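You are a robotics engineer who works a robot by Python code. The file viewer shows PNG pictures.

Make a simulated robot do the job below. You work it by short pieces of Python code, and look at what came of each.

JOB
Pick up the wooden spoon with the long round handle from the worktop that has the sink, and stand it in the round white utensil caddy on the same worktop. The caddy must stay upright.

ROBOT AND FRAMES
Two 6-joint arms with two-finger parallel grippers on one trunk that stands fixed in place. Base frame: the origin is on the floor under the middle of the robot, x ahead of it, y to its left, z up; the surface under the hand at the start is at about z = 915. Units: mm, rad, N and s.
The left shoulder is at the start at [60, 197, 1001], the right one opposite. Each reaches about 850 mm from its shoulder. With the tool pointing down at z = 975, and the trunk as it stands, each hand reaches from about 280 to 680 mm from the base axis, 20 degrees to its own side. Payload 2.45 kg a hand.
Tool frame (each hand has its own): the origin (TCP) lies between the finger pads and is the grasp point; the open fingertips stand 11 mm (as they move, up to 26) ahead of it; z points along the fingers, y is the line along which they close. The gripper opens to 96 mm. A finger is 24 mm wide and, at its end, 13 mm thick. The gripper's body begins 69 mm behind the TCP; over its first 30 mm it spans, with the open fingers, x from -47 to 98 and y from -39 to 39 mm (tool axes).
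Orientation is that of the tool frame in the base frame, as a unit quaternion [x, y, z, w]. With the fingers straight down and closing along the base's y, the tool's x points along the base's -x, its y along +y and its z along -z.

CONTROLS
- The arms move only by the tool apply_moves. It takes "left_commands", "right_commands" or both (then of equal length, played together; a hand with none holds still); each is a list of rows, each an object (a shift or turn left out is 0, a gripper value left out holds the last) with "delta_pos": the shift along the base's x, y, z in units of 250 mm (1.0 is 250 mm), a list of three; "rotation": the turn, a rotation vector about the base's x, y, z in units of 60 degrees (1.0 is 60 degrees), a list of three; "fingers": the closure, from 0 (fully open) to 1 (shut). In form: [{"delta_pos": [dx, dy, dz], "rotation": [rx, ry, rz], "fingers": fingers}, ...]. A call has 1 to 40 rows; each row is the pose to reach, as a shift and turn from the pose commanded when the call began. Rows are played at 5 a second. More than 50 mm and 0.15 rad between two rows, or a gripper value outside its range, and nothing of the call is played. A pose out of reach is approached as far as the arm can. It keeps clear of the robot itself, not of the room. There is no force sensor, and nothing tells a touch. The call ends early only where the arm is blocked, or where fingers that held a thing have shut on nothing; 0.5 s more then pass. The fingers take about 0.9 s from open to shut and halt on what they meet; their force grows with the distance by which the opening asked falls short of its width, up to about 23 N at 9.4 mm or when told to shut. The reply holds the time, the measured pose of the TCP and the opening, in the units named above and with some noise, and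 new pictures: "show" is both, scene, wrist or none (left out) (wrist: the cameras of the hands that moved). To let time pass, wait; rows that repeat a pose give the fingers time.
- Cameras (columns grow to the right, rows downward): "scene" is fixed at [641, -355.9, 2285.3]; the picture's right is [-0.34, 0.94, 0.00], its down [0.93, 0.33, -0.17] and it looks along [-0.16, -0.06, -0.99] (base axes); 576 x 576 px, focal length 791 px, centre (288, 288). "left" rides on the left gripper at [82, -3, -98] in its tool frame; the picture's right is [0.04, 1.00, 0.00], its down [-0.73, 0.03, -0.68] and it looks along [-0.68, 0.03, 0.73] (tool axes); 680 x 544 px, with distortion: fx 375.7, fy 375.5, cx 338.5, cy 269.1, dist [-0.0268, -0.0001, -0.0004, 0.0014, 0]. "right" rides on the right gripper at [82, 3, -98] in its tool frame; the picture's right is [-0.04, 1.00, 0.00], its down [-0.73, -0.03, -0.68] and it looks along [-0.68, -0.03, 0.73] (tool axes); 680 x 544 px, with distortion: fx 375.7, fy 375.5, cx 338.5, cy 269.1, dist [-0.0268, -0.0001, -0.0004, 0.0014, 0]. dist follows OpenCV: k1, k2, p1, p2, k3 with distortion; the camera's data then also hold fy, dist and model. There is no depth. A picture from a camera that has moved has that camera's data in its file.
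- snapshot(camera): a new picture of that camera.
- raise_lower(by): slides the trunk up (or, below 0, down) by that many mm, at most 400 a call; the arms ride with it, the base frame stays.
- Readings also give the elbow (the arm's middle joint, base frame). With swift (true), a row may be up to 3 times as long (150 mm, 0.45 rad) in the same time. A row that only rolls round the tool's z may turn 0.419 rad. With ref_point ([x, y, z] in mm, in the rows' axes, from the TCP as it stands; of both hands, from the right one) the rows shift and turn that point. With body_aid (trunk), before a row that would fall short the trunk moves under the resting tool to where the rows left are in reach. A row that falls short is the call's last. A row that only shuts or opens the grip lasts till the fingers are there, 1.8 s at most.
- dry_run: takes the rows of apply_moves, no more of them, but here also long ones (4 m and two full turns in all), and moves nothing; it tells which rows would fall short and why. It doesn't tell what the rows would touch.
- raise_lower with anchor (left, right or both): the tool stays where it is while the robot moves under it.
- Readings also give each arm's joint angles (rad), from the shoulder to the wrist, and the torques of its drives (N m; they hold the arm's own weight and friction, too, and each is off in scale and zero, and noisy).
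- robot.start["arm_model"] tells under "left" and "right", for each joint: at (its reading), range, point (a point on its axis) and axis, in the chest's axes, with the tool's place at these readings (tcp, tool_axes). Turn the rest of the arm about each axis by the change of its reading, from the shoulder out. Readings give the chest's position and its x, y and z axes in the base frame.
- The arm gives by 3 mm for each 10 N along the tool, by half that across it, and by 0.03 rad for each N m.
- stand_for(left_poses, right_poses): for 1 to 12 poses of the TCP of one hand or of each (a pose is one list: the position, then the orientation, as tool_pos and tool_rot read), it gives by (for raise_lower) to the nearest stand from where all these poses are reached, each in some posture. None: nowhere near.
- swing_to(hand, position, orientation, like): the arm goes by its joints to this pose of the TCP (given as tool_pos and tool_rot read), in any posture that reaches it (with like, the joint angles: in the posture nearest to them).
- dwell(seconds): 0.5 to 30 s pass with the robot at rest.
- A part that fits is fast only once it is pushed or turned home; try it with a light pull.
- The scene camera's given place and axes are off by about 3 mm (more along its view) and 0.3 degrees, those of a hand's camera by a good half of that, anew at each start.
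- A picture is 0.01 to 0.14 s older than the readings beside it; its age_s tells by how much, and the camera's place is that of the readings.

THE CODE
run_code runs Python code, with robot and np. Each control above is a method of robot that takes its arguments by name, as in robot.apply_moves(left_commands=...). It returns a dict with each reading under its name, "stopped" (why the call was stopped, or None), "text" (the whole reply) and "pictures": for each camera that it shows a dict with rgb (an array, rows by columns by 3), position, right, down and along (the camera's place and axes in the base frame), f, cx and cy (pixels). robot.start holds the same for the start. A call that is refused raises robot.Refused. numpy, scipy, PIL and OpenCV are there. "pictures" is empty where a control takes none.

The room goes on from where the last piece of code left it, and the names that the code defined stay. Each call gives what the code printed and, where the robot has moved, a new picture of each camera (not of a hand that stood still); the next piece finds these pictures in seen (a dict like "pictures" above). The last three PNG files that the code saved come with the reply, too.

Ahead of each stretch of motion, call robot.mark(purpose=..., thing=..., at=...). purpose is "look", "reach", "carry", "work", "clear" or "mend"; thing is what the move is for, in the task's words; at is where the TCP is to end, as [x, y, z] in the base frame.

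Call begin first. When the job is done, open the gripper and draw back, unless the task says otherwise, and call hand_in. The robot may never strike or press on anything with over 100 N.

Request:
begin()

```text
The code runs in /workdir/runs/start0.
time_s: 0.0
left_tool_pos: [439.1, -4.5, 1147.5]
left_tool_rot: [0.0, 1.0, -0.001, -0.001]
left_opening: 95.9
left_joint angles: [-0.696, 0.552, 0.0, 1.103, -0.269, 1.71, 0.689]
left_joint torques: [-4.6, -9.04, 2.03, -5.03, 0.19, -0.01, -0.1]
left_elbow: [218.4, 164.3, 1296.7]
right_tool_pos: [342.9, -470.3, 1154.6]
right_tool_rot: [0.0, 1.0, 0.0, 0.0]
right_opening: 95.9
right_joint angles: [0.426, 0.035, 0.0, 1.251, -0.319, 1.698, -0.492]
right_joint torques: [-2.51, -9.94, -0.74, -4.85, -0.09, 0.0, 0.04]
right_elbow: [102.6, -331.4, 1308.0]
trunk travel left (down, up): [-476.0, 114.0]
chest position: [-0.3, 0.1, 999.5]
chest axes: [[1.0, 0.0002, -0.0005], [-0.0002, 1.0, 0.0], [0.0005, 0.0, 1.0]]
at 0 s; pictures: scene, right, left
```

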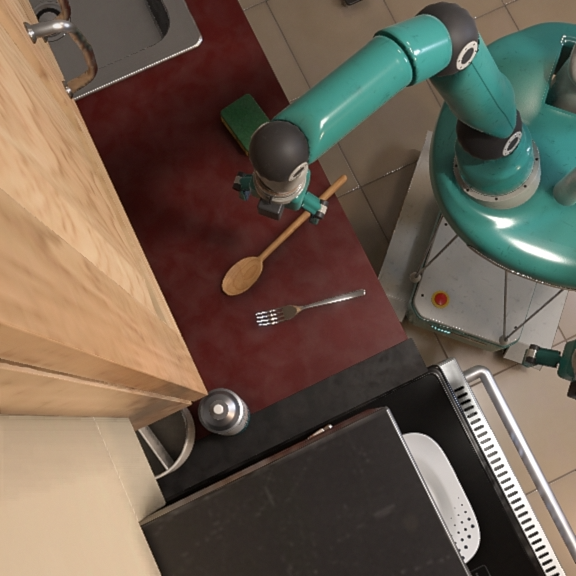

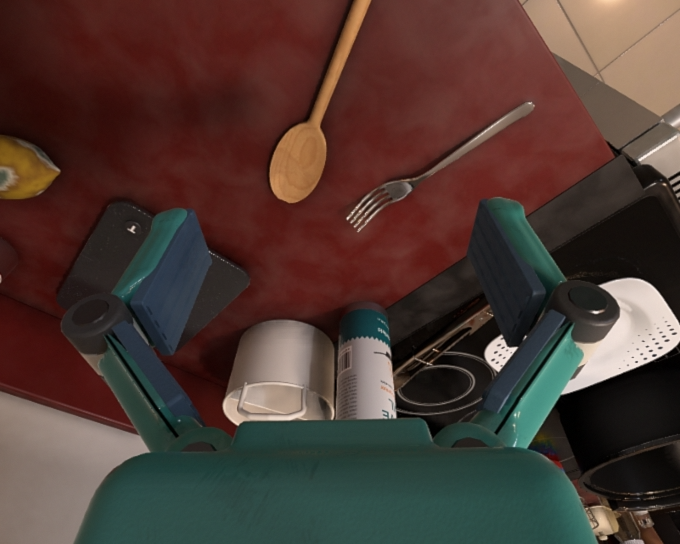

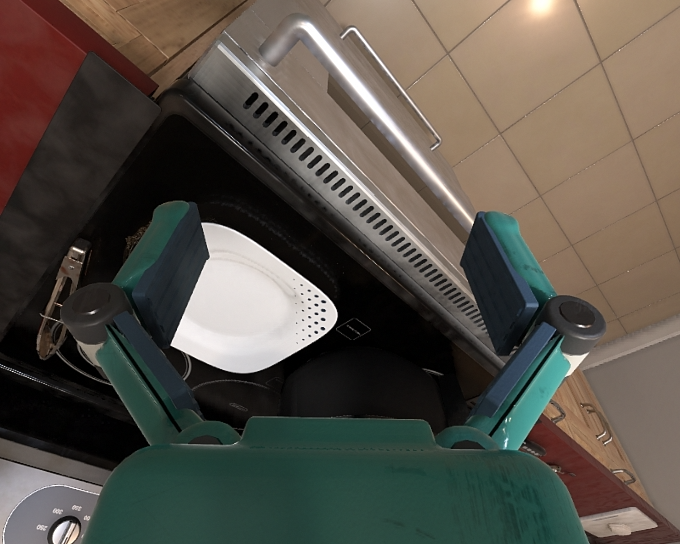

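```python
from PIL import Image
import cv2, os
S=robot.start
print(S.keys()); print(S['arm_model'])
for k,p in S['pictures'].items():
    print(k,{a:b for a,b in p.items() if a!='rgb'})
    Image.fromarray(p['rgb']).save(f'start_{k}.png')
im=Image.fromarray(S['pictures']['scene']['rgb'])
im.crop((100,330,300,530)).resize((1000,1000),Image.LANCZOS).save('a.png')
im.crop((190,140,390,340)).resize((1000,1000),Image.LANCZOS).save('b.png')
Image.fromarray(S['pictures']['right']['rgb']).crop((200,280,420,440)).resize((1100,800),Image.LANCZOS).save('c.png')
```

```text
dict_keys(['stopped', 'text', 'time_s', 'left_tool_pos', 'left_tool_rot', 'left_opening', 'left_joint angles', 'left_joint torques', 'left_elbow', 'right_tool_pos', 'right_tool_rot', 'right_opening', 'right_joint angles', 'right_joint torques', 'right_elbow', 'trunk travel left (down, up)', 'chest position', 'chest axes', 'pictures', 'arm_model'])
{'left': {'at': [-0.69639, 0.55222, 0.0, 1.10322, -0.26878, 1.71112, 0.68888], 'range': [[-2.25147, 2.25147], [-1.46608, 2.05949], [0.0, 0.0], [0.03491, 2.56563], [-2.86234, 2.86234], [-2.00713, 2.00713], [-3.00197, 3.00197]], 'point': [[59.6, 143.0, -147.0], [59.5, 197.2, 1.5], [99.9, 194.8, 93.4], [217.3, 164.6, 297.1], [289.4, 117.5, 343.8], [437.6, -4.6, 371.0], [437.7, -4.6, 301.0]], 'axis': [[-0.0004, 0.3429, 0.9394], [0.6415, 0.7207, -0.2628], [0.0, 0.0, 0.0], [0.6415, 0.7207, -0.2628], [-0.7644, 0.6293, -0.1402], [0.6356, 0.7721, 0.0002], [-0.0004, 0.0001, 1.0]], 'slides': [False, False, False, False, False, False, False], 'tcp': [437.7, -4.6, 149.4], 'tool_axes': [[-1.0, -0.0001, -0.0004], [-0.0001, 1.0, -0.0001], [0.0004, -0.0001, -1.0]]}, 'right': {'at': [0.42569, 0.03403, 0.0, 1.2521, -0.32009, 1.6989, -0.49201], 'range': [[-2.25147, 2.25147], [-1.46608, 2.05949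], [0.0, 0.0], [0.03491, 2.56563], [-2.86234, 2.86234], [-2.00713, 2.00713], [-3.00197, 3.00197]], 'point': [[59.6, -142.9, -147.0], [59.5, -197.2, 1.5], [62.6, -232.9, 95.3], [102.1, -329.7, 308.1], [172.8, -380.2, 353.2], [342.3, -471.1, 378.1], [342.3, -471.1, 308.1]], 'axis': [[0.0004, 0.3429, -0.9394], [0.4127, 0.8556, 0.3125], [0.0, 0.0, 0.0], [0.4127, 0.8556, 0.3125], [0.8741, -0.4685, 0.1282], [0.4724, 0.8814, 0.0004], [0.0006, 0.0001, -1.0]], 'slides': [False, False, False, False, False, False, False], 'tcp': [342.4, -471.1, 156.5], 'tool_axes': [[-1.0, -0.0001, -0.0006], [-0.0001, 1.0, 0.0001], [0.0006, 0.0001, -1.0]]}}
scene {'position': array([ 641. , -355.9, 2285.3]), 'right': array([-0.3357,  0.942 ,  0.    ]), 'down': array([ 0.9288,  0.331 , -0.1667]), 'along': array([-0.157, -0.056, -0.986]), 'f': 791.3, 'cx': 288.0, 'cy': 288.0, 'age_s': 0.021}
right {'position': array([ 262.9, -468.1, 1252. ]), 'right': array([ 0.0398,  0.9992, -0.0014]), 'down': array([ 0.7332, -0.0283,  0.6794]), 'along': array([ 0.6789, -0.0281, -0.7337]), 'f': 375.7, 'cx': 338.5, 'cy': 269.1, 'fy': 375.5, 'dist': array([-0.0268, -0.0001, -0.0004,  0.0014,  0.    ]), 'model': 'radial', 'age_s': 0.023}
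left {'position': array([ 357.2,   -8.3, 1246.2]), 'right': array([-0.04  ,  0.9992,  0.0013]), 'down': array([0.7339, 0.0285, 0.6787]), 'along': array([ 0.6781,  0.0282, -0.7344]), 'f': 375.7, 'cx': 338.5, 'cy': 269.1, 'fy': 375.5, 'dist': array([-0.0268, -0.0001, -0.0004,  0.0014,  0.    ]), 'model': 'radial', 'age_s': 0.033}
at 0 s; pictures: a.png, b.png, c.png
```

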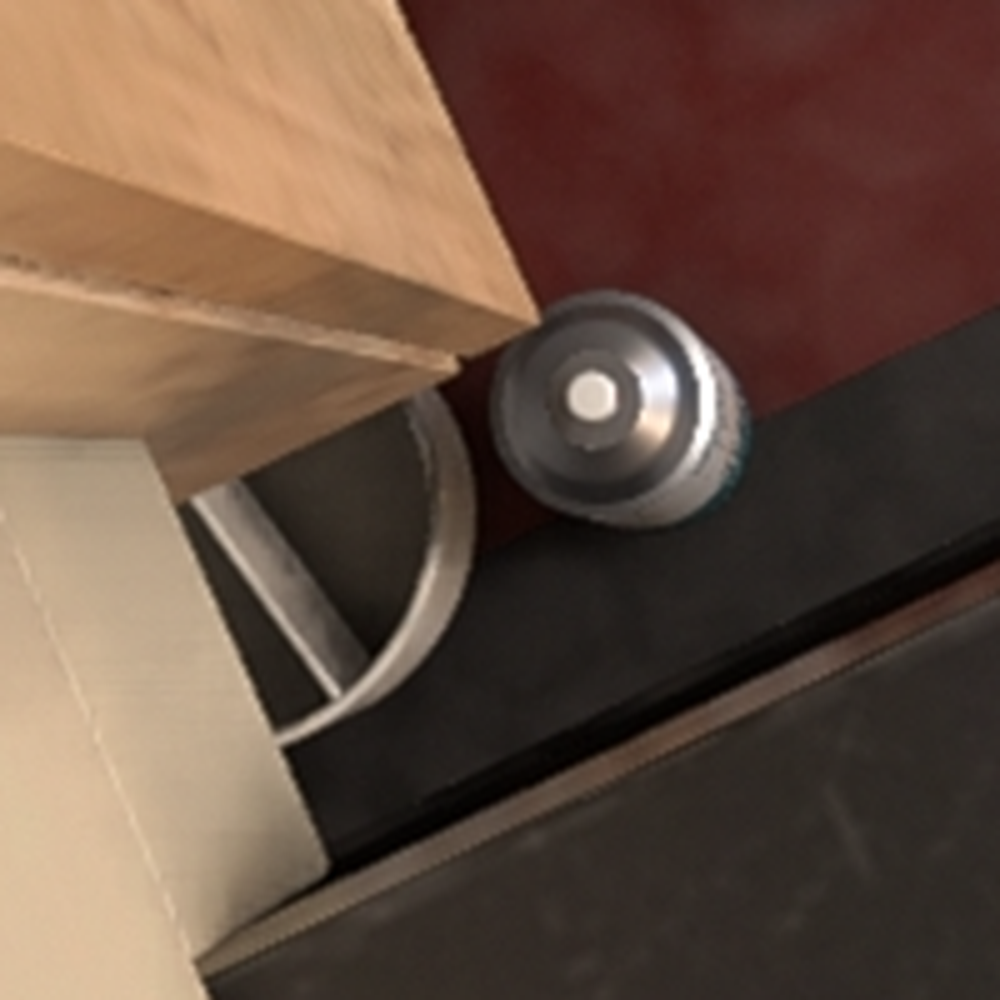

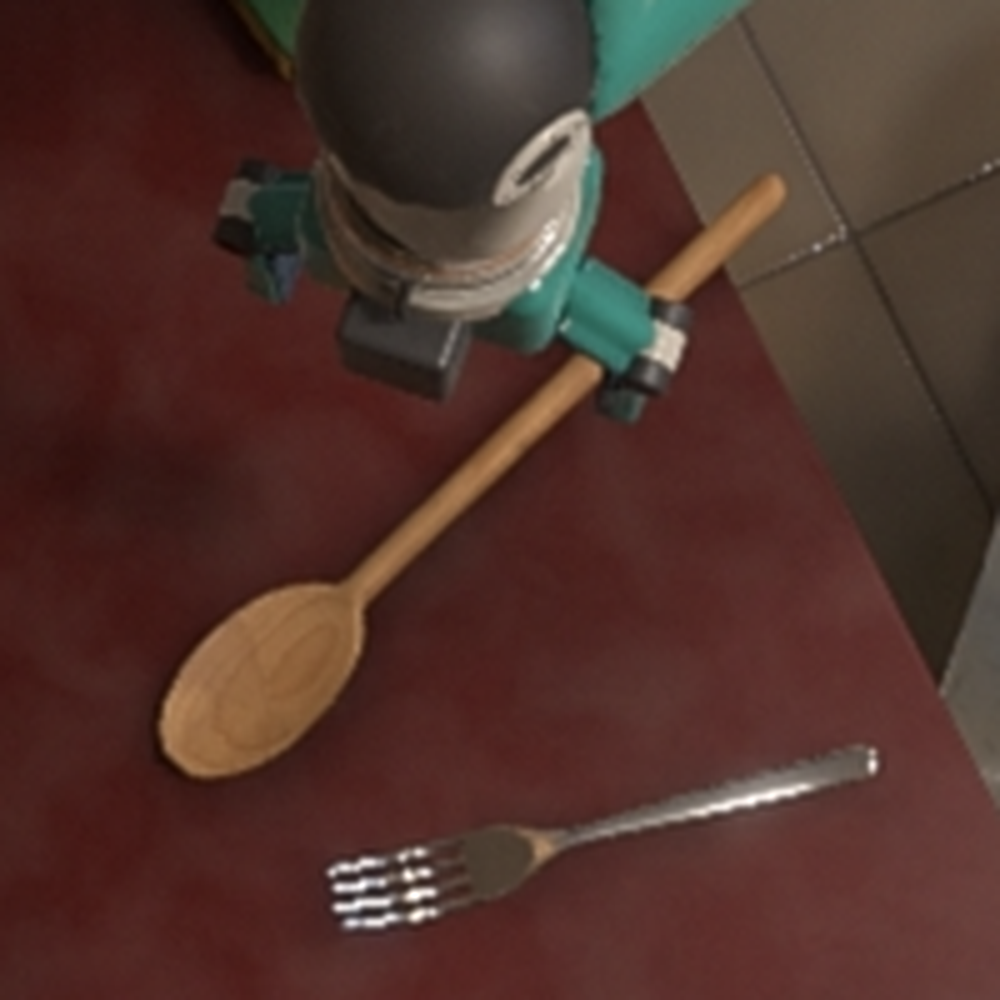

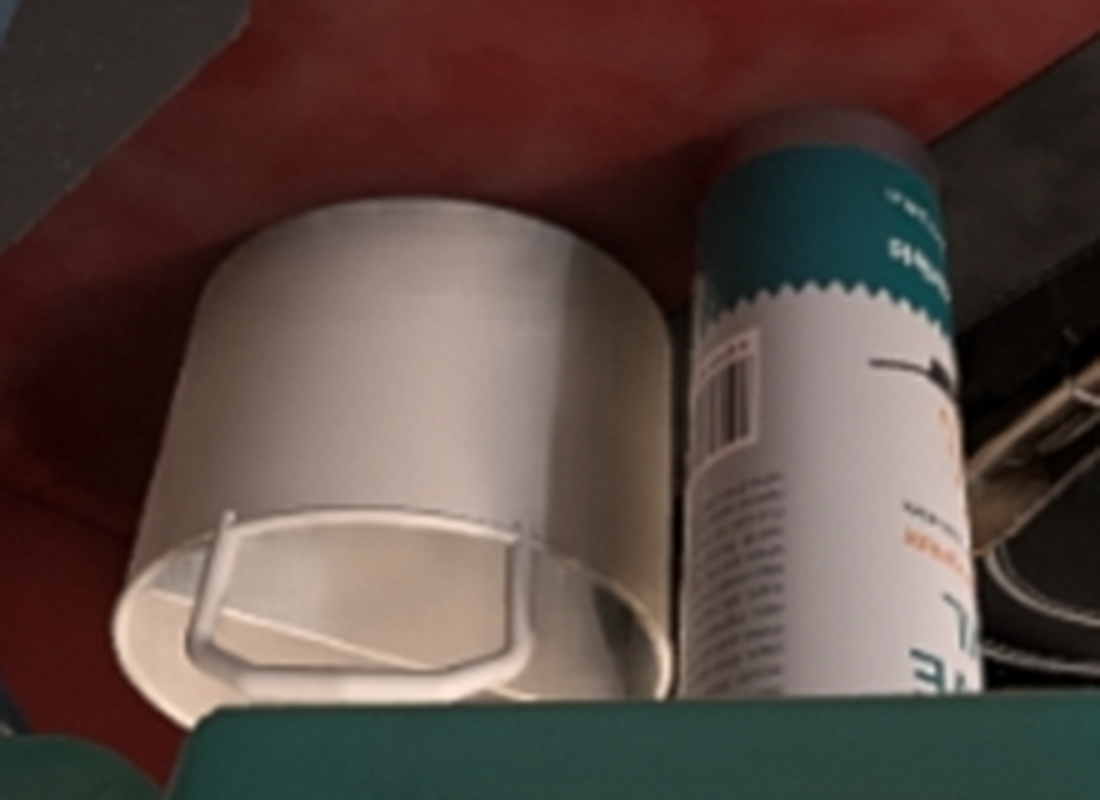

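```python
from scipy.spatial.transform import Rotation as Rot
def ray(p,u,v):
    if 'dist' in p:
        K=np.array([[p['f'],0,p['cx']],[0,p['fy'],p['cy']],[0,0,1]])
        x,y=cv2.undistortPoints(np.array([[[u,v]]],float),K,np.array(p['dist']))[0,0]
    else:
        x,y=(u-p['cx'])/p['f'],(v-p['cy'])/p['f']
    d=x*p['right']+y*p['down']+p['along']
    return np.array(p['position'],float),d/np.linalg.norm(d)
def onz(p,u,v,z):
    o,d=ray(p,u,v); return o+d*(z-o[2])/d[2]
def proj(p,P):
    P=np.atleast_2d(P)-p['position']
    Q=np.stack([P@p['right'],P@p['down'],P@p['along']],1)
    if 'dist' in p:
        K=np.array([[p['f'],0,p['cx']],[0,p['fy'],p['cy']],[0,0,1]])
        return cv2.projectPoints(Q,np.zeros(3),np.zeros(3),K,np.array(p['dist']))[0][:,0]
    return np.stack([Q[:,0]/Q[:,2]*p['f']+p['cx'],Q[:,1]/Q[:,2]*p['f']+p['cy']],1)
def tri(*obs):
    A=np.zeros((3,3));b=np.zeros(3);R=[]
    for p,u,v in obs:
        o,d=ray(p,u,v);M=np.eye(3)-np.outer(d,d);A+=M;b+=M@o;R.append((M,o))
    X=np.linalg.solve(A,b)
    return X.round(1),[round(float(np.linalg.norm(M@(X-o))),1) for M,o in R]
np.set_printoptions(suppress=True,precision=3)
sc=S['pictures']['scene'];rc=S['pictures']['right'];lc=S['pictures']['left']
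print('fork end',tri((sc,365,292),(rc,533,105)))
print('spoon neck',tri((sc,260.5,258.5),(rc,314.5,123)))
print('spoon tip',tri((sc,225.5,293),(rc,287,202)))
print('worktop corner',tri((sc,408,339),(rc,616,157)))
for z in (915,925,935): print('handle end',onz(sc,346,176,z), onz(sc,260.5,258.5,z))
print('edge',onz(sc,408,339,915),onz(sc,240,8,915),onz(sc,250,413,915))
print('caddy bottom near',onz(rc,280,319,915),'can bottom near',onz(rc,364,301,915))
Image.fromarray(rc['rgb']).rotate(180).resize((1360,1088),Image.LANCZOS).save('a.png')
Image.fromarray(lc['rgb']).rotate(180).resize((1360,1088),Image.LANCZOS).save('b.png')
Image.fromarray(sc['rgb']).resize((1152,1152),Image.LANCZOS).save('c.png')
```

```text
fork end (array([ 384.6, -304.1,  917.2]), [0.0, 0.0])
spoon neck (array([ 391. , -495.6,  924.1]), [0.8, 0.8])
spoon tip (array([ 469.6, -530.9,  926.1]), [1.7, 1.7])
worktop corner (array([ 437.4, -207.1,  915. ]), [0.2, 0.2])
handle end [ 195.246 -404.031  915.   ] [ 389.314 -497.264  915.   ]
handle end [ 198.499 -403.679  925.   ] [ 391.15  -496.232  925.   ]
handle end [ 201.752 -403.328  935.   ] [ 392.987 -495.2    935.   ]
edge [ 437.469 -207.167  915.   ] [ -46.787 -696.275  915.   ] [ 648.907 -422.158  915.   ]
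caddy bottom near [ 666.597 -566.507  915.   ] can bottom near [ 633.717 -449.501  915.   ]
at 0 s; pictures: a.png, b.png, c.png
```

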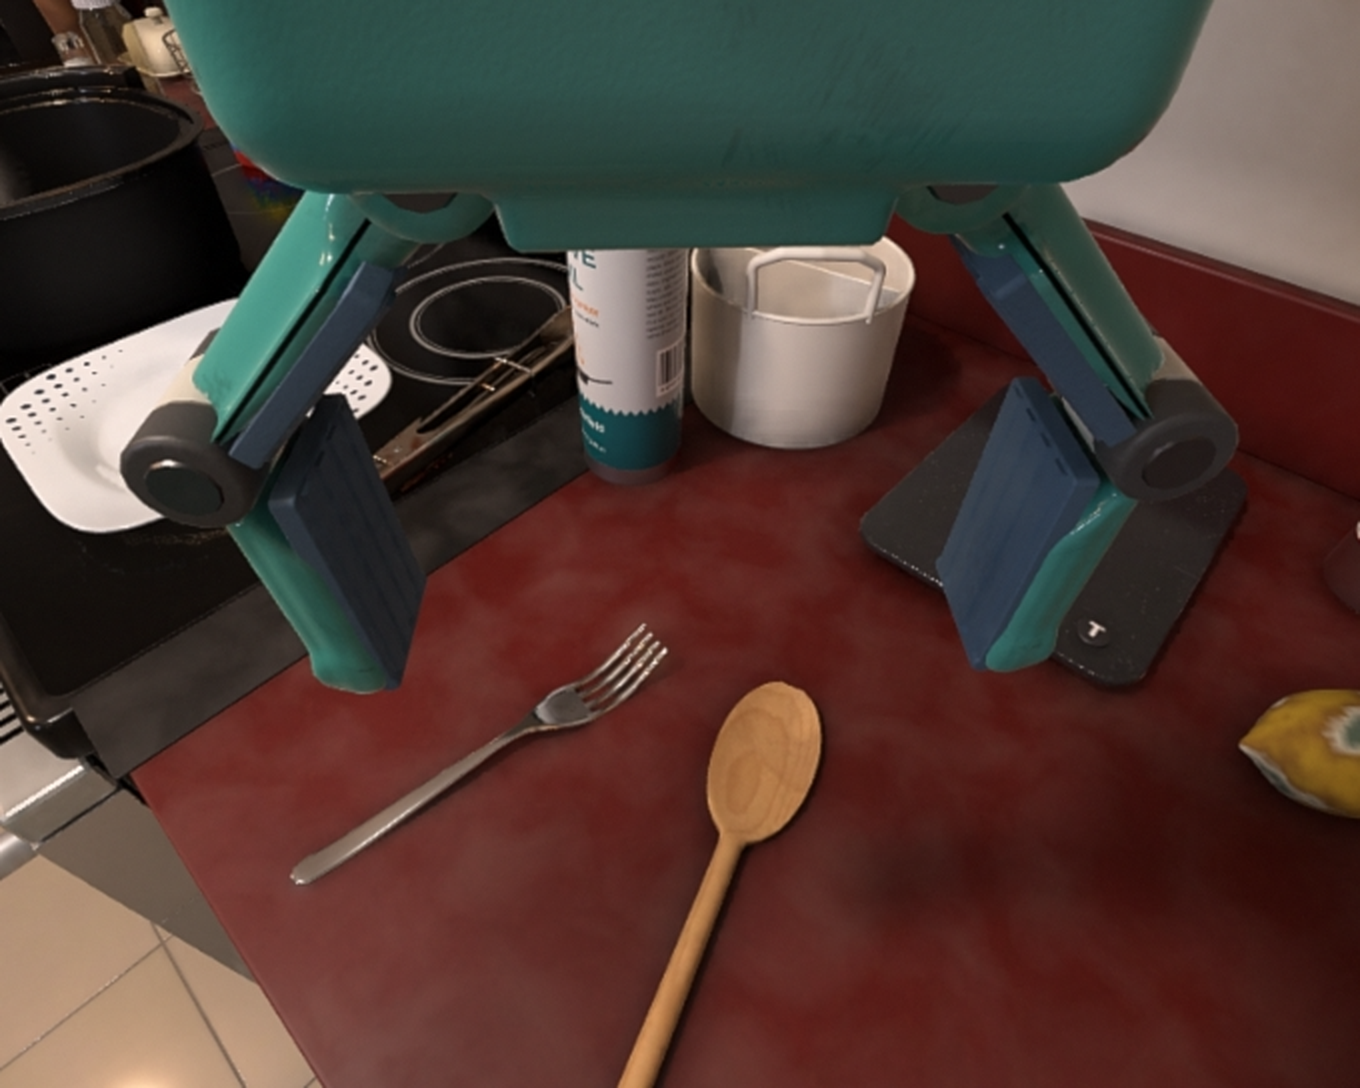

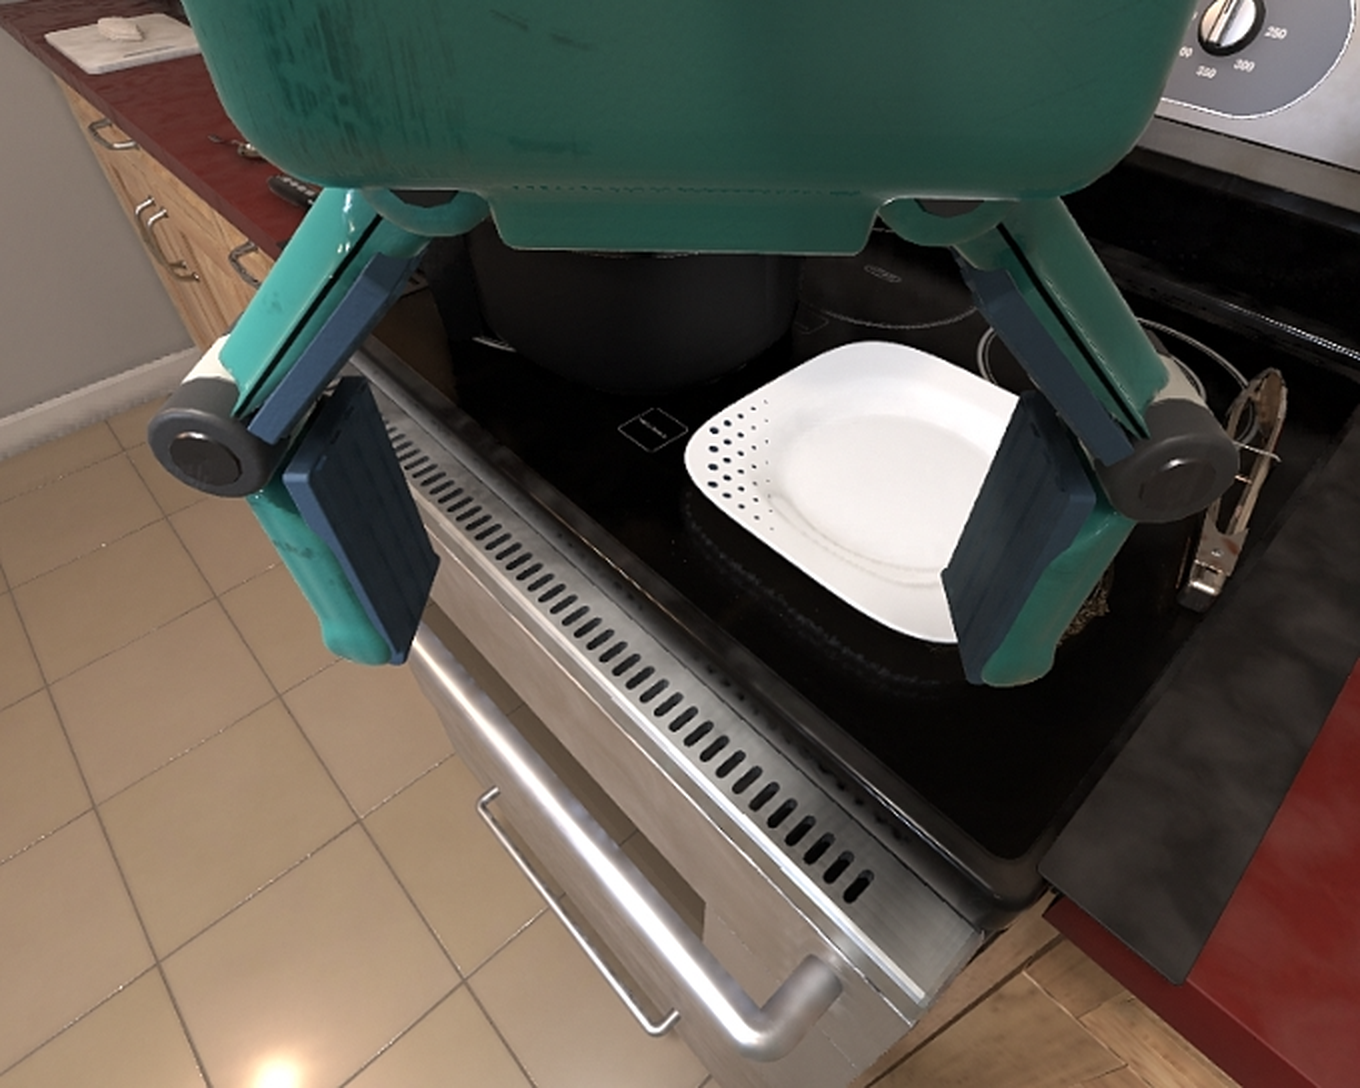

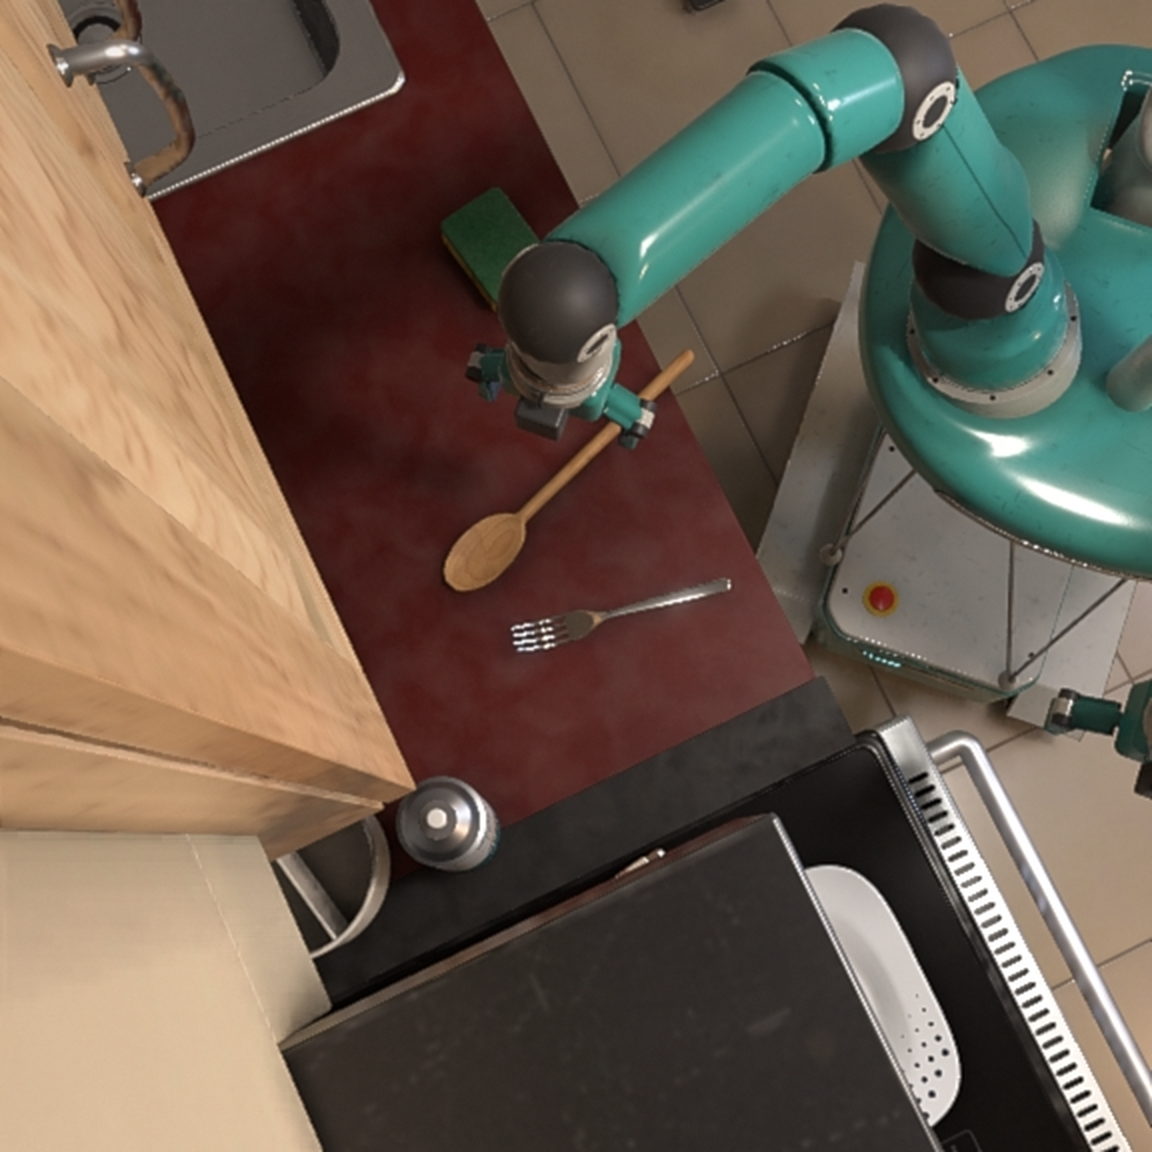

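```python
from scipy.optimize import least_squares
def dl(P): P=np.array(P,float); return np.array([(P[0]-P[1])/2**.5,(P[0]+P[1])/2**.5,P[2]]).round(1)
c2r=lambda x,y:(200+x/5-0.4,280+y/5-0.4)
a2s=lambda x,y:(100+x/5-0.4,330+y/5-0.4)
rim=[c2r(*q) for q in [(113,635),(130,590),(190,543),(290,515),(370,508),(460,518),(560,553),(640,607),(670,665),(135,680),(180,720)]]
bot=[c2r(*q) for q in [(230,255),(300,215),(400,196),(500,206),(580,237),(640,283)]]
rims=[a2s(*q) for q in [(285,745),(345,712)]]
def res(x):
    cx,cy,r,h,rb=x
    o=[np.hypot(*(onz(rc,u,v,h)[:2]-[cx,cy]))-r for u,v in rim]
    o+=[np.hypot(*(onz(rc,u,v,917)[:2]-[cx,cy]))-rb for u,v in bot]
    o+=[np.hypot(*(onz(sc,u,v,h)[:2]-[cx,cy]))-r for u,v in rims]
    return o
f=least_squares(res,[740,-580,75,1035,75]);print(f.x,np.round(f.fun,1),dl([*f.x[:2],f.x[3]]))
for z in (1350,1390,1430,1470): print('cab corner',z,onz(sc,207.5,393.5,z),dl(onz(sc,207.5,393.5,z)),dl(onz(sc,75,100,z)),'wall?',dl(onz(sc,135,430,z)))
for z in (1500,1600,1700): print('hood',dl(onz(sc,387,407,z)),dl(onz(sc,141,524,z)),dl(onz(sc,165,505,z)))
print('backsplash foot',dl(onz(rc,0,544-250,915)),dl(onz(rc,680-470,544-162,915)))
for z in (1100,1130,1160): print('can top',onz(sc,*a2s(593,397),z))
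print('can bottom',[onz(rc,*c2r(*q),915) for q in [(720,150),(820,105),(920,150)]])
print('divider',[onz(sc,*a2s(*q),f.x[3]) for q in [(193,500),(337,697)]],[onz(rc,*c2r(*q),f.x[3]-5) for q in [(140,588),(420,665)]])
print('handle feet',[onz(rc,*c2r(*q),f.x[3]) for q in [(228,530),(521,540)]])
Image.fromarray(rc['rgb']).crop((210,350,350,440)).rotate(180).resize((1400,900),Image.BICUBIC).save('a.png')
```

```text
[ 735.341 -567.207   73.672 1016.126   71.192] [-0.  -1.2 -0.5  0.5  1.9  1.4 -1.5 -2.  -0.4 -0.1  1.2 -1.  -0.8  0.4
  0.8  0.3  0.3  0.4  0.3] [ 921.   118.9 1016.1]
cab corner 1350 [ 641.912 -455.81  1350.   ] [ 776.2  131.6 1350. ] [ 775.4 -270.5 1350. ] wall? [ 869.8  133.8 1350. ]
cab corner 1390 [ 641.873 -451.537 1390.   ] [ 773.2  134.6 1390. ] [ 772.4 -250.3 1390. ] wall? [ 862.8  136.7 1390. ]
cab corner 1430 [ 641.834 -447.265 1430.   ] [ 770.1  137.6 1430. ] [ 769.4 -230.1 1430. ] wall? [ 855.7  139.6 1430. ]
cab corner 1470 [ 641.795 -442.992 1470.   ] [ 767.1  140.6 1470. ] [ 766.4 -209.9 1470. ] wall? [ 848.7  142.5 1470. ]
hood [ 611.   230.3 1500. ] [ 873.6  228.5 1500. ] [ 845.7  222.2 1500. ]
hood [ 623.   226.7 1600. ] [ 852.1  225.  1600. ] [ 827.8  219.6 1600. ]
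hood [ 634.9  223.  1700. ] [ 830.6  221.6 1700. ] [ 809.8  216.9 1700. ]
backsplash foot [1089.3 -236.5  915. ] [1089.9   83.6  915. ]
can top [ 658.153 -459.583 1100.   ]
can top [ 657.718 -456.959 1130.   ]
can top [ 657.284 -454.334 1160.   ]
can bottom [array([ 649.98 , -477.082,  915.   ]), array([ 632.911, -450.036,  915.   ]), array([ 652.066, -422.791,  915.   ])]
divider [array([ 731.901, -574.666, 1016.126]), array([ 773.334, -509.981, 1016.126])] [array([ 705.675, -629.532, 1011.126]), array([ 749.694, -562.93 , 1011.126])]
handle feet [array([ 668.986, -597.749, 1016.126]), array([ 675.78 , -527.169, 1016.126])]
at 0 s; pictures: a.png
```

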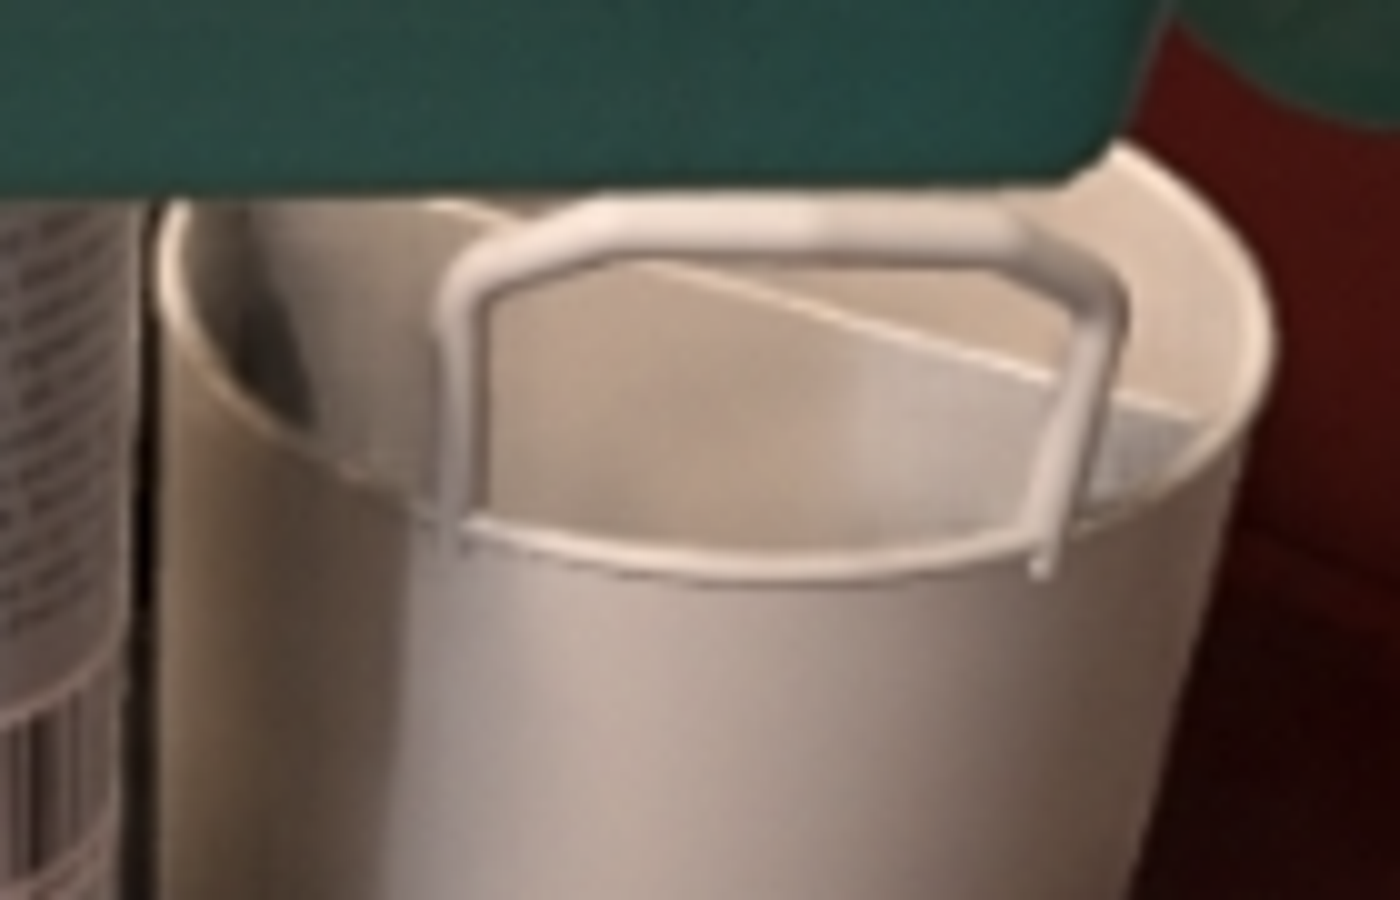

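```python
from scipy.spatial.transform import Slerp
from scipy.interpolate import PchipInterpolator
from scipy.ndimage import map_coordinates
unit=lambda v:np.array(v,float)/np.linalg.norm(v)
def handle_edges(p,A,B,ss,half=14):
    # centre and width of the handle in picture p, along the guess A->B
    out=[];a=unit(B-A);n=unit(np.cross([0,0,1],a));g=p['rgb'][...,1].astype(float)
    for s in ss:
        t=np.linspace(-half,half,141);uv=proj(p,A+a*s+t[:,None]*n)
        if uv.min()<1 or uv[:,1].max()>g.shape[0]-2: continue
        v=map_coordinates(g,[uv[:,1],uv[:,0]],order=1);bg=min(v[:10].mean(),v[-10:].mean());bg=(v[:10].mean()+v[-10:].mean())/2
        i=np.where(v>bg+0.35*(v.max()-bg))[0]
        out.append((s,(t[i[0]]+t[i[-1]])/2,t[i[-1]]-t[i[0]]))
    return np.array(out)
E=onz(sc,346,175.5,922);N=onz(sc,260.3,258.3,924)
print(E,N,np.linalg.norm(N-E))
print(handle_edges(sc,E,N,[90,110,130,150,170,190,200]));print(handle_edges(rc,E,N,[110,130,150,170,190,200]))
AM=S['arm_model']['right']
def fk(q,chest=np.array([0,0,999.5])):
    R=np.eye(3);t=np.zeros(3);pts=[]
    for i in range(7):
        p=np.array(AM['point'][i]);pts.append(R@p+t+chest)
        if i==2: continue
        Ri=Rot.from_rotvec(unit(AM['axis'][i])*(q[i]-AM['at'][i])).as_matrix()
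        t=R@(p-Ri@p)+t;R=R@Ri
    return R@np.array(AM['tcp'])+t+chest,R@np.array(AM['tool_axes']).T,np.array(pts)
def ik(P,R,q0):
    def r(q):
        p,Rr,_=fk(q);return np.r_[p-P,300*Rot.from_matrix(Rr@R.T).as_rotvec(),q[2]]
    f=least_squares(r,q0);return f.x,np.abs(f.fun).max()
a=unit((N-E)*[1,1,0]);phi=np.radians(10)
def grasp_R(a,phi):
    z=np.array([0,0,-1.])*np.cos(phi)-a*np.sin(phi);y=np.cross([0,0,1],a);return np.stack([np.cross(y,z),y,z],1)
Rg=grasp_R(a,phi);G=E+unit(N-E)*192
Pg=G-Rg[:,2]*21;print(G,Pg)
q=np.array(S['right_joint angles']);qg,e=ik(Pg,Rg,q);print(qg,e)
foot_t=Rg.T@(E-Pg);ax_t=Rg.T@unit(N-E)
def pose_for(foot,axis,az):
    # tool pose that puts the handle's end at foot, the spoon along axis, the fingers pointing to azimuth az
    axis=unit(axis);b=unit(np.array([0,0,1])-ax_t*ax_t[2]);T=np.stack([ax_t,b,np.cross(ax_t,b)],1)
    h=np.array([np.cos(az),np.sin(az),0]);bw=unit(h-np.array([0,0,1])*(h@axis)/axis[2])
    R=np.stack([axis,bw,np.cross(axis,bw)],1)@T.T
    return np.array(foot)-R@foot_t,R
C=np.array([735.3,-567.2,0]);nd=unit([0.842,-0.540,0]);Z=np.array([0,0,1.])
q=qg
for ft,th in [(C-35*nd+1070*Z,0),(C-45*nd+980*Z,8),(C-61*nd+922*Z,28)]:
    P,R=pose_for(ft,Z*np.cos(np.radians(th))+nd*np.sin(np.radians(th)),np.radians(5))
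    q,e=ik(P,R,q);print(P,R[:,2],q,round(e,2),'wrist',dl(fk(q)[2][5]),'corner',P+R@[98,39,-69],P+R@[98,-39,-69])
```

```text
[ 196.643 -404.086  922.   ] [ 390.748 -496.788  924.   ] 215.11486142398633
[[ 90.   -2.5  23. ]
 [110.    0.   11.6]
 [130.   -0.1  11. ]
 [150.    0.1  11. ]
 [170.    0.   10.8]
 [190.   -0.1  10.6]
 [200.    0.1  10.6]]
[[130.    2.2   9.6]
 [150.    2.    9.6]
 [170.    2.    9.2]
 [190.    1.6   9.2]
 [200.    1.7   9.4]]
[ 369.89  -486.827  923.785] [ 373.181 -488.399  944.466]
[ 0.591  0.312 -0.     1.559 -0.33   1.267 -0.018] 9.663381206337363e-13
[ 685.271 -550.105 1265.839] [ 0.979  0.086 -0.183] [ 0.538  0.751  0.     0.229  0.688  0.942 -0.925] 3.36 wrist [ 727.4  -70.6 1302.3] corner [ 596.446 -518.727 1182.103] [ 603.245 -596.43  1182.103]
[ 699.922 -559.409 1176.215] [ 0.952  0.099 -0.29 ] [ 0.576  0.839 -0.     0.268  0.681  0.952 -0.911] 0.0 wrist [ 756.8  -65.3 1240.4] corner [ 602.189 -521.803 1106.072] [ 608.232 -599.288 1099.478]
[ 742.388 -585.562 1102.924] [ 0.83   0.125 -0.543] [ 0.557  0.939 -0.     0.229  0.451  0.992 -0.597] 31.74 wrist [ 770.9  -38.8 1197.5] corner [ 631.628 -533.632 1072.566] [ 629.492 -608.824 1051.939]
at 0 s; pictures: none, as the robot has not moved
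```

```python
def box(x,y,z,n=9): return np.array(np.meshgrid(np.linspace(*x,2*n),np.linspace(*y,n),np.linspace(*z,n))).reshape(3,-1).T
def hand_pts(op):
    an=np.linspace(0,2*np.pi,24)
    cyl=np.array([[50*np.cos(t),50*np.sin(t),z] for t in an for z in np.linspace(-270,-99,12)])
    return np.vstack([box((-14,14),(-op/2-24,op/2+24),(-69,26)),box((-47,98),(-39,39),(-99,-69)),box((50,110),(-30,30),(-130,-85)),cyl])
CAN=np.array([666,-450.]);
ang=np.radians(np.linspace(0,360,90));ah=np.radians(np.linspace(143,208,20))
cad=np.vstack([np.c_[C[0]+75*np.cos(ang),C[1]+75*np.sin(ang),np.full(90,z)] for z in (1017,990,960)]+[np.c_[C[0]+77*np.cos(ah),C[1]+77*np.sin(ah),np.full(20,z)] for z in (1030,1042,1054)])
from scipy.spatial import cKDTree
kd=cKDTree(cad)
def clear(P,R,op=11):
    W=hand_pts(op)@R.T+P
    dc=np.hypot(np.maximum(np.hypot(*(W[:,:2]-CAN).T)-34,0),np.maximum(W[:,2]-1165,0)).min()
    d=(W[:,0]-W[:,1])/2**.5
    return dict(can=round(dc),caddy=round(kd.query(W)[0].min()),top=round(W[d>750,2].max()) if (d>750).any() else None,low=round(W[:,2].min()))
o,d=ray(rc,*c2r(350,698));print('handle top',o+d*(661-o[0])/d[0])
for ph in (0,5,10):
  Rg=grasp_R(a,np.radians(ph));Pg=G-Rg[:,2]*20;foot_t=Rg.T@(E-Pg);ax_t=Rg.T@unit(N-E)
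  for az in (-8,-14,-20):
    q=qg
    for ft,th,azz in [(C-35*nd+1068*Z,5,az+8),(C-45*nd+980*Z,12,az+6),(C-63*nd+921*Z,31,az)]:
        P,R=pose_for(ft,Z*np.cos(np.radians(th))+nd*np.sin(np.radians(th)),np.radians(azz))
        q,e=ik(P-105*Z,R,qg);w=P-222*R[:,2]
        print(ph,azz,th,'reach',round(np.linalg.norm(w-[59.5,-197.2,1106])),q,round(e,1),clear(P,R,35 if th>25 else 11))
```

```text
handle top [ 661.    -560.419 1062.465]
0 0 5 reach 579 [ 0.587  0.599  0.     0.991  1.456  0.561 -1.788] 0.0 {'can': 43, 'caddy': 116, 'top': 1327, 'low': 1157}
0 -2 12 reach 574 [ 0.606  0.693 -0.     1.04   1.518  0.501 -1.851] 0.0 {'can': 39, 'caddy': 47, 'top': 1261, 'low': 1077}
0 -8 31 reach 621 [ 0.551  1.031  0.     0.407  0.384  0.61  -0.586] 0.0 {'can': 28, 'caddy': 9, 'top': 1270, 'low': 1037}
0 -6 5 reach 565 [ 0.545  0.55   0.     1.104  1.644  0.417 -1.98 ] 0.0 {'can': 33, 'caddy': 117, 'top': 1326, 'low': 1158}
0 -8 12 reach 561 [ 0.565  0.651  0.     1.138 -1.394 -0.368  1.065] 0.0 {'can': 29, 'caddy': 49, 'top': 1261, 'low': 1079}
0 -14 31 reach 615 [ 0.514  0.96   0.     0.567  0.207  0.467 -0.431] 0.0 {'can': 20, 'caddy': 9, 'top': 1275, 'low': 1040}
0 -12 5 reach 554 [ 0.499  0.518 -0.     1.185  1.969  0.295 -2.3  ] 0.0 {'can': 23, 'caddy': 118, 'top': 1325, 'low': 1158}
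0 -14 12 reach 551 [ 0.52   0.626 -0.     1.207 -0.995 -0.263  0.679] 0.0 {'can': 18, 'caddy': 50, 'top': 1260, 'low': 1080}
0 -20 31 reach 611 [ 0.477  0.933  0.     0.637 -0.08   0.394 -0.156] 0.0 {'can': 11, 'caddy': 10, 'top': 1277, 'low': 1043}
5 0 5 reach 588 [ 0.574  0.607 -0.     0.908  1.169  0.561 -1.504] 0.0 {'can': 50, 'caddy': 129, 'top': 1346, 'low': 1167}
5 -2 12 reach 583 [ 0.593  0.698  0.     0.96   1.198  0.494 -1.533] 0.0 {'can': 41, 'caddy': 59, 'top': 1285, 'low': 1088}
5 -8 31 reach 636 [ 0.541  1.093 -0.     0.229  0.261  0.774 -0.464] 7.2 {'can': 30, 'caddy': 16, 'top': 1289, 'low': 1049}
5 -6 5 reach 575 [ 0.531  0.552  0.     1.03   1.256  0.393 -1.595] 0.0 {'can': 40, 'caddy': 130, 'top': 1345, 'low': 1168}
5 -8 12 reach 570 [ 0.552  0.653  0.     1.065  1.305  0.333 -1.634] 0.0 {'can': 31, 'caddy': 60, 'top': 1280, 'low': 1090}
5 -14 31 reach 630 [ 0.505  1.094 -0.     0.229  0.093  0.741 -0.317] 3.6 {'can': 21, 'caddy': 17, 'top': 1293, 'low': 1052}
5 -12 5 reach 564 [ 0.485  0.518 -0.     1.115  1.41   0.233 -1.741] 0.0 {'can': 30, 'caddy': 131, 'top': 1343, 'low': 1169}
5 -14 12 reach 561 [ 0.508  0.625  0.     1.137  1.521  0.181 -1.835] 0.0 {'can': 20, 'caddy': 62, 'top': 1277, 'low': 1091}
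5 -20 31 reach 626 [ 0.469  1.098 -0.     0.229 -0.087  0.72  -0.157] 1.2 {'can': 12, 'caddy': 17, 'top': 1296, 'low': 1055}
10 0 5 reach 599 [ 0.559  0.631  0.     0.794  0.885  0.613 -1.222] 0.0 {'can': 57, 'caddy': 141, 'top': 1369, 'low': 1178}
10 -2 12 reach 594 [ 0.579  0.719 -0.     0.853  0.882  0.543 -1.217] 0.0 {'can': 42, 'caddy': 70, 'top': 1311, 'low': 1100}
10 -8 31 reach 652 [ 0.53   1.078 -0.     0.229  0.197  0.842 -0.413] 16.3 {'can': 33, 'caddy': 24, 'top': 1306, 'low': 1060}
10 -6 5 reach 586 [ 0.516  0.569 -0.     0.931  0.861  0.437 -1.201] 0.0 {'can': 48, 'caddy': 142, 'top': 1362, 'low': 1179}
10 -8 12 reach 582 [ 0.539  0.668  0.     0.969  0.845  0.376 -1.174] 0.0 {'can': 32, 'caddy': 71, 'top': 1303, 'low': 1102}
10 -14 31 reach 646 [ 0.496  1.079 -0.     0.229  0.046  0.815 -0.278] 13.2 {'can': 23, 'caddy': 25, 'top': 1310, 'low': 1063}
10 -12 5 reach 576 [ 0.471  0.531  0.     1.023  0.758  0.272 -1.09 ] 0.0 {'can': 38, 'caddy': 143, 'top': 1359, 'low': 1180}
10 -14 12 reach 573 [ 0.495  0.638  0.     1.047  0.696  0.221 -1.01 ] 0.0 {'can': 21, 'caddy': 73, 'top': 1300, 'low': 1103}
10 -20 31 reach 642 [ 0.461  1.083 -0.     0.229 -0.113  0.799 -0.136] 11.2 {'can': 13, 'caddy': 25, 'top': 1313, 'low': 1066}
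at 0 s; pictures: none, as the robot has not moved
```

```python
cmd=dict(P=np.array(S['right_tool_pos'],float),R=Rot.from_quat(S['right_tool_rot']).as_matrix(),f=0.0)
def plan(wps,v=32,w=0.10,n=None):
    # smooth path through waypoints (P,R,f) from the commanded pose
    W=[(cmd['P'],cmd['R'],cmd['f'])]+list(wps)
    rv=[Rot.from_matrix(x[1]@W[0][1].T).as_rotvec() for x in W]
    seg=[max(np.linalg.norm(W[i+1][0]-W[i][0])/v,Rot.from_matrix(W[i+1][1]@W[i][1].T).magnitude()/w,1e-3) for i in range(len(W)-1)]
    s=np.r_[0,np.cumsum(seg)];n=n or int(np.ceil(s[-1]))+2
    sp=np.minimum(np.minimum(np.arange(n)+.7,n-np.arange(n)-.4)/2.5,1);u=np.cumsum(sp)/sp.sum()*s[-1]
    F=PchipInterpolator(s,np.array([np.r_[x[0],r,x[2]] for x,r in zip(W,rv)]))(u)
    return [(x[:3],Rot.from_rotvec(x[3:6]).as_matrix()@W[0][1],float(np.clip(x[6],0,1))) for x in F]
def rows(path):
    return [dict(delta_pos=((P-cmd['P'])/250).tolist(),rotation=(Rot.from_matrix(R@cmd['R'].T).as_rotvec()/np.radians(60)).tolist(),fingers=f) for P,R,f in path]
def tell(r):
    print({k:r[k] for k in ('stopped','time_s','right_tool_pos','right_tool_rot','right_opening','right_joint angles','right_joint torques','chest position','trunk travel left (down, up)')})
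def go(path,show='none'):
    r=robot.apply_moves(right_commands=rows(path),show=show)
    cmd.update(P=path[-1][0].copy(),R=path[-1][1].copy(),f=path[-1][2]);tell(r);print('cmd',cmd['P']);return r
Rg=grasp_R(a,0);nl=np.cross(Z,a);G=E+unit(N-E)*192+1.0*nl
Ppre=np.array([G[0],G[1],990.])
robot.mark(purpose='reach',thing='wooden spoon',at=[float(G[0]),float(G[1]),943.])
r=go(plan([(Ppre,Rg,0.58)]))
```

```text
{'stopped': None, 'time_s': 2.8, 'right_tool_pos': [370.9, -486.0, 991.6], 'right_tool_rot': [0.22, 0.976, 0.001, -0.001], 'right_opening': 40.3, 'right_joint angles': [0.565, 0.147, 0.0, 1.642, -0.318, 1.182, -0.026], 'right_joint torques': [-2.7, -12.14, -0.5, -4.82, 0.0, 0.05, 0.04], 'chest position': [-0.4, 0.1, 999.5], 'trunk travel left (down, up)': [-476.0, 114.0]}
cmd [ 370.321 -485.925  990.   ]
at 3 s; pictures: scene, right
```

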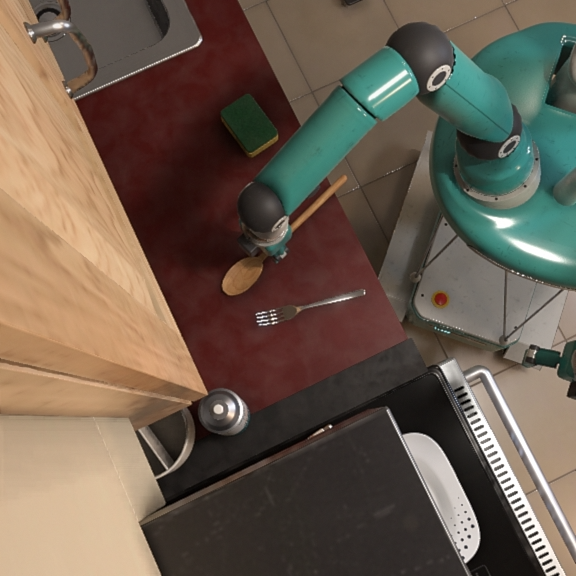

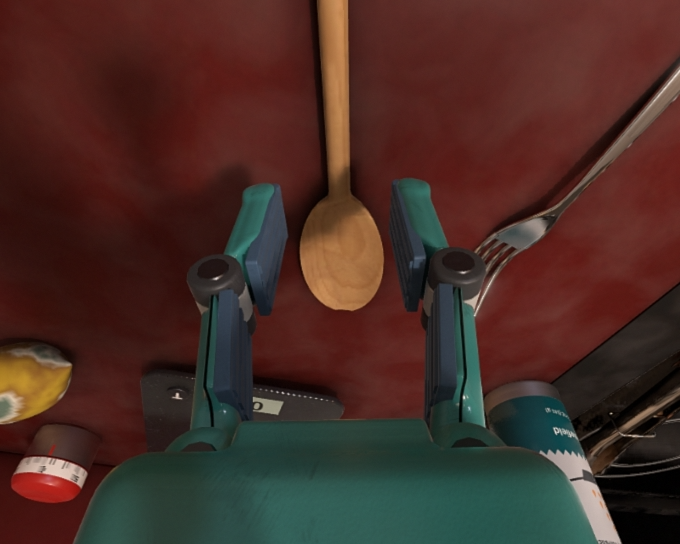

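```python
r1=seen['right'];print({k:v for k,v in r1.items() if k!='rgb'})
print(handle_edges(r1,E,N,[130,150,170,190,200]))
print('neck',tri((r1,339.5,194),(sc,260.3,258.3)),tri((r1,339.5,194),(rc,314.5,122)))
print('tip',tri((r1,345,310),(sc,225.3,293.2)),tri((r1,345,310),(rc,287,202.5)))
print('T button',tri((r1,178,395),(rc,133,229)))
print('fork neck',tri((r1,555,211),(rc,415,181)),tri((r1,555,211),(sc,303,308)))
Pm=np.array(r['right_tool_pos']);Rm=Rot.from_quat(r['right_tool_rot']).as_matrix()
for z in (20,23,26): print(z,proj(r1,[Pm+Rm@[x,y,z] for x in (12,-12) for y in (-20.1,20.1)]).round(1).tolist())
Image.fromarray(r1['rgb']).crop((230,130,450,330)).resize((1100,1000),Image.BICUBIC).save('a.png')
```

```text
{'position': array([ 300.2, -448.3, 1087.7]), 'right': array([0.464, 0.886, 0.001]), 'down': array([ 0.653, -0.343,  0.676]), 'along': array([ 0.599, -0.313, -0.737]), 'f': 375.7, 'cx': 338.5, 'cy': 269.1, 'fy': 375.5, 'dist': array([-0.027, -0.   , -0.   ,  0.001,  0.   ]), 'model': 'radial', 'age_s': 0.045}
[[150.    2.1   9.8]
 [170.    2.1   9.4]
 [190.    2.    9.6]
 [200.    1.6   9.6]]
neck (array([ 390.3, -496.1,  919.9]), [1.2, 1.2]) (array([ 392.5, -495.6,  916.9]), [0.4, 0.4])
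tip (array([ 469.5, -532.7,  921.9]), [0.6, 0.6]) (array([ 472. , -531.5,  921. ]), [1.8, 1.8])
T button (array([ 492.1, -698.4,  930.9]), [0.9, 0.9])
fork neck (array([ 454.6, -398.7,  918.5]), [1.5, 1.5]) (array([ 449. , -397.9,  923.9]), [1.1, 1.1])
20 [[278.5, 190.6], [393.0, 186.6], [287.4, 243.7], [389.4, 240.6]]
23 [[279.5, 186.2], [392.1, 182.3], [288.1, 239.0], [388.7, 235.9]]
26 [[280.4, 182.0], [391.2, 178.1], [288.9, 234.5], [387.9, 231.4]]
at 3 s; pictures: a.png
```

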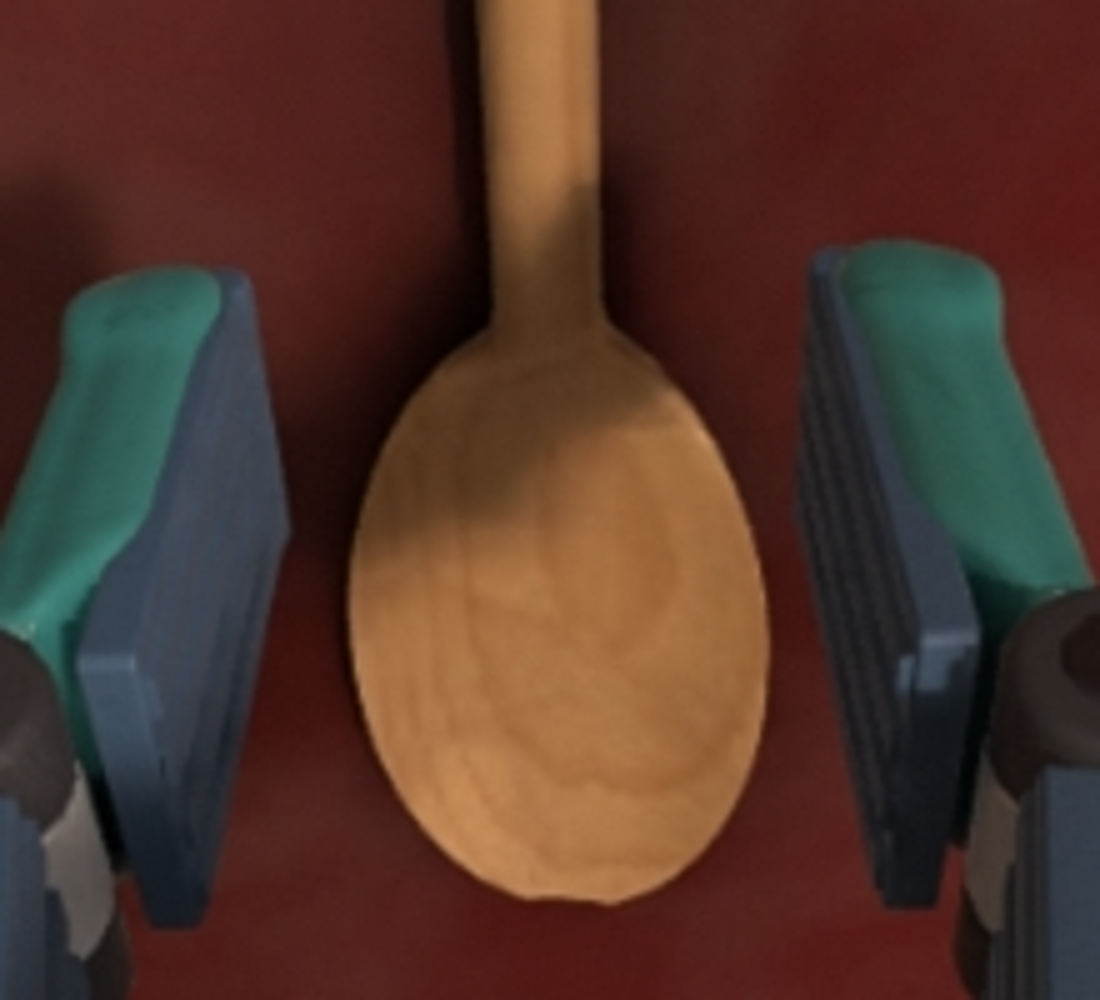

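```python
Pg=np.array([G[0],G[1],940.5])+0.8*nl
p=plan([(Pg,Rg,0.66)],n=4);p.append((Pg,Rg,1.0))
r=go(p)
Pg_m=np.array(r['right_tool_pos']);Rg_m=Rot.from_quat(r['right_tool_rot']).as_matrix()
```

```text
{'stopped': None, 'time_s': 4.6, 'right_tool_pos': [371.9, -486.7, 940.8], 'right_tool_rot': [0.22, 0.976, -0.003, -0.001], 'right_opening': 10.8, 'right_joint angles': [0.602, 0.194, 0.0, 1.744, -0.342, 1.026, -0.007], 'right_joint torques': [-3.13, -12.19, -0.35, -4.64, -0.05, -0.02, 0.06], 'chest position': [-0.3, 0.1, 999.5], 'trunk travel left (down, up)': [-476.0, 114.0]}
cmd [ 370.666 -485.203  940.5  ]
at 5 s; pictures: scene, right
```

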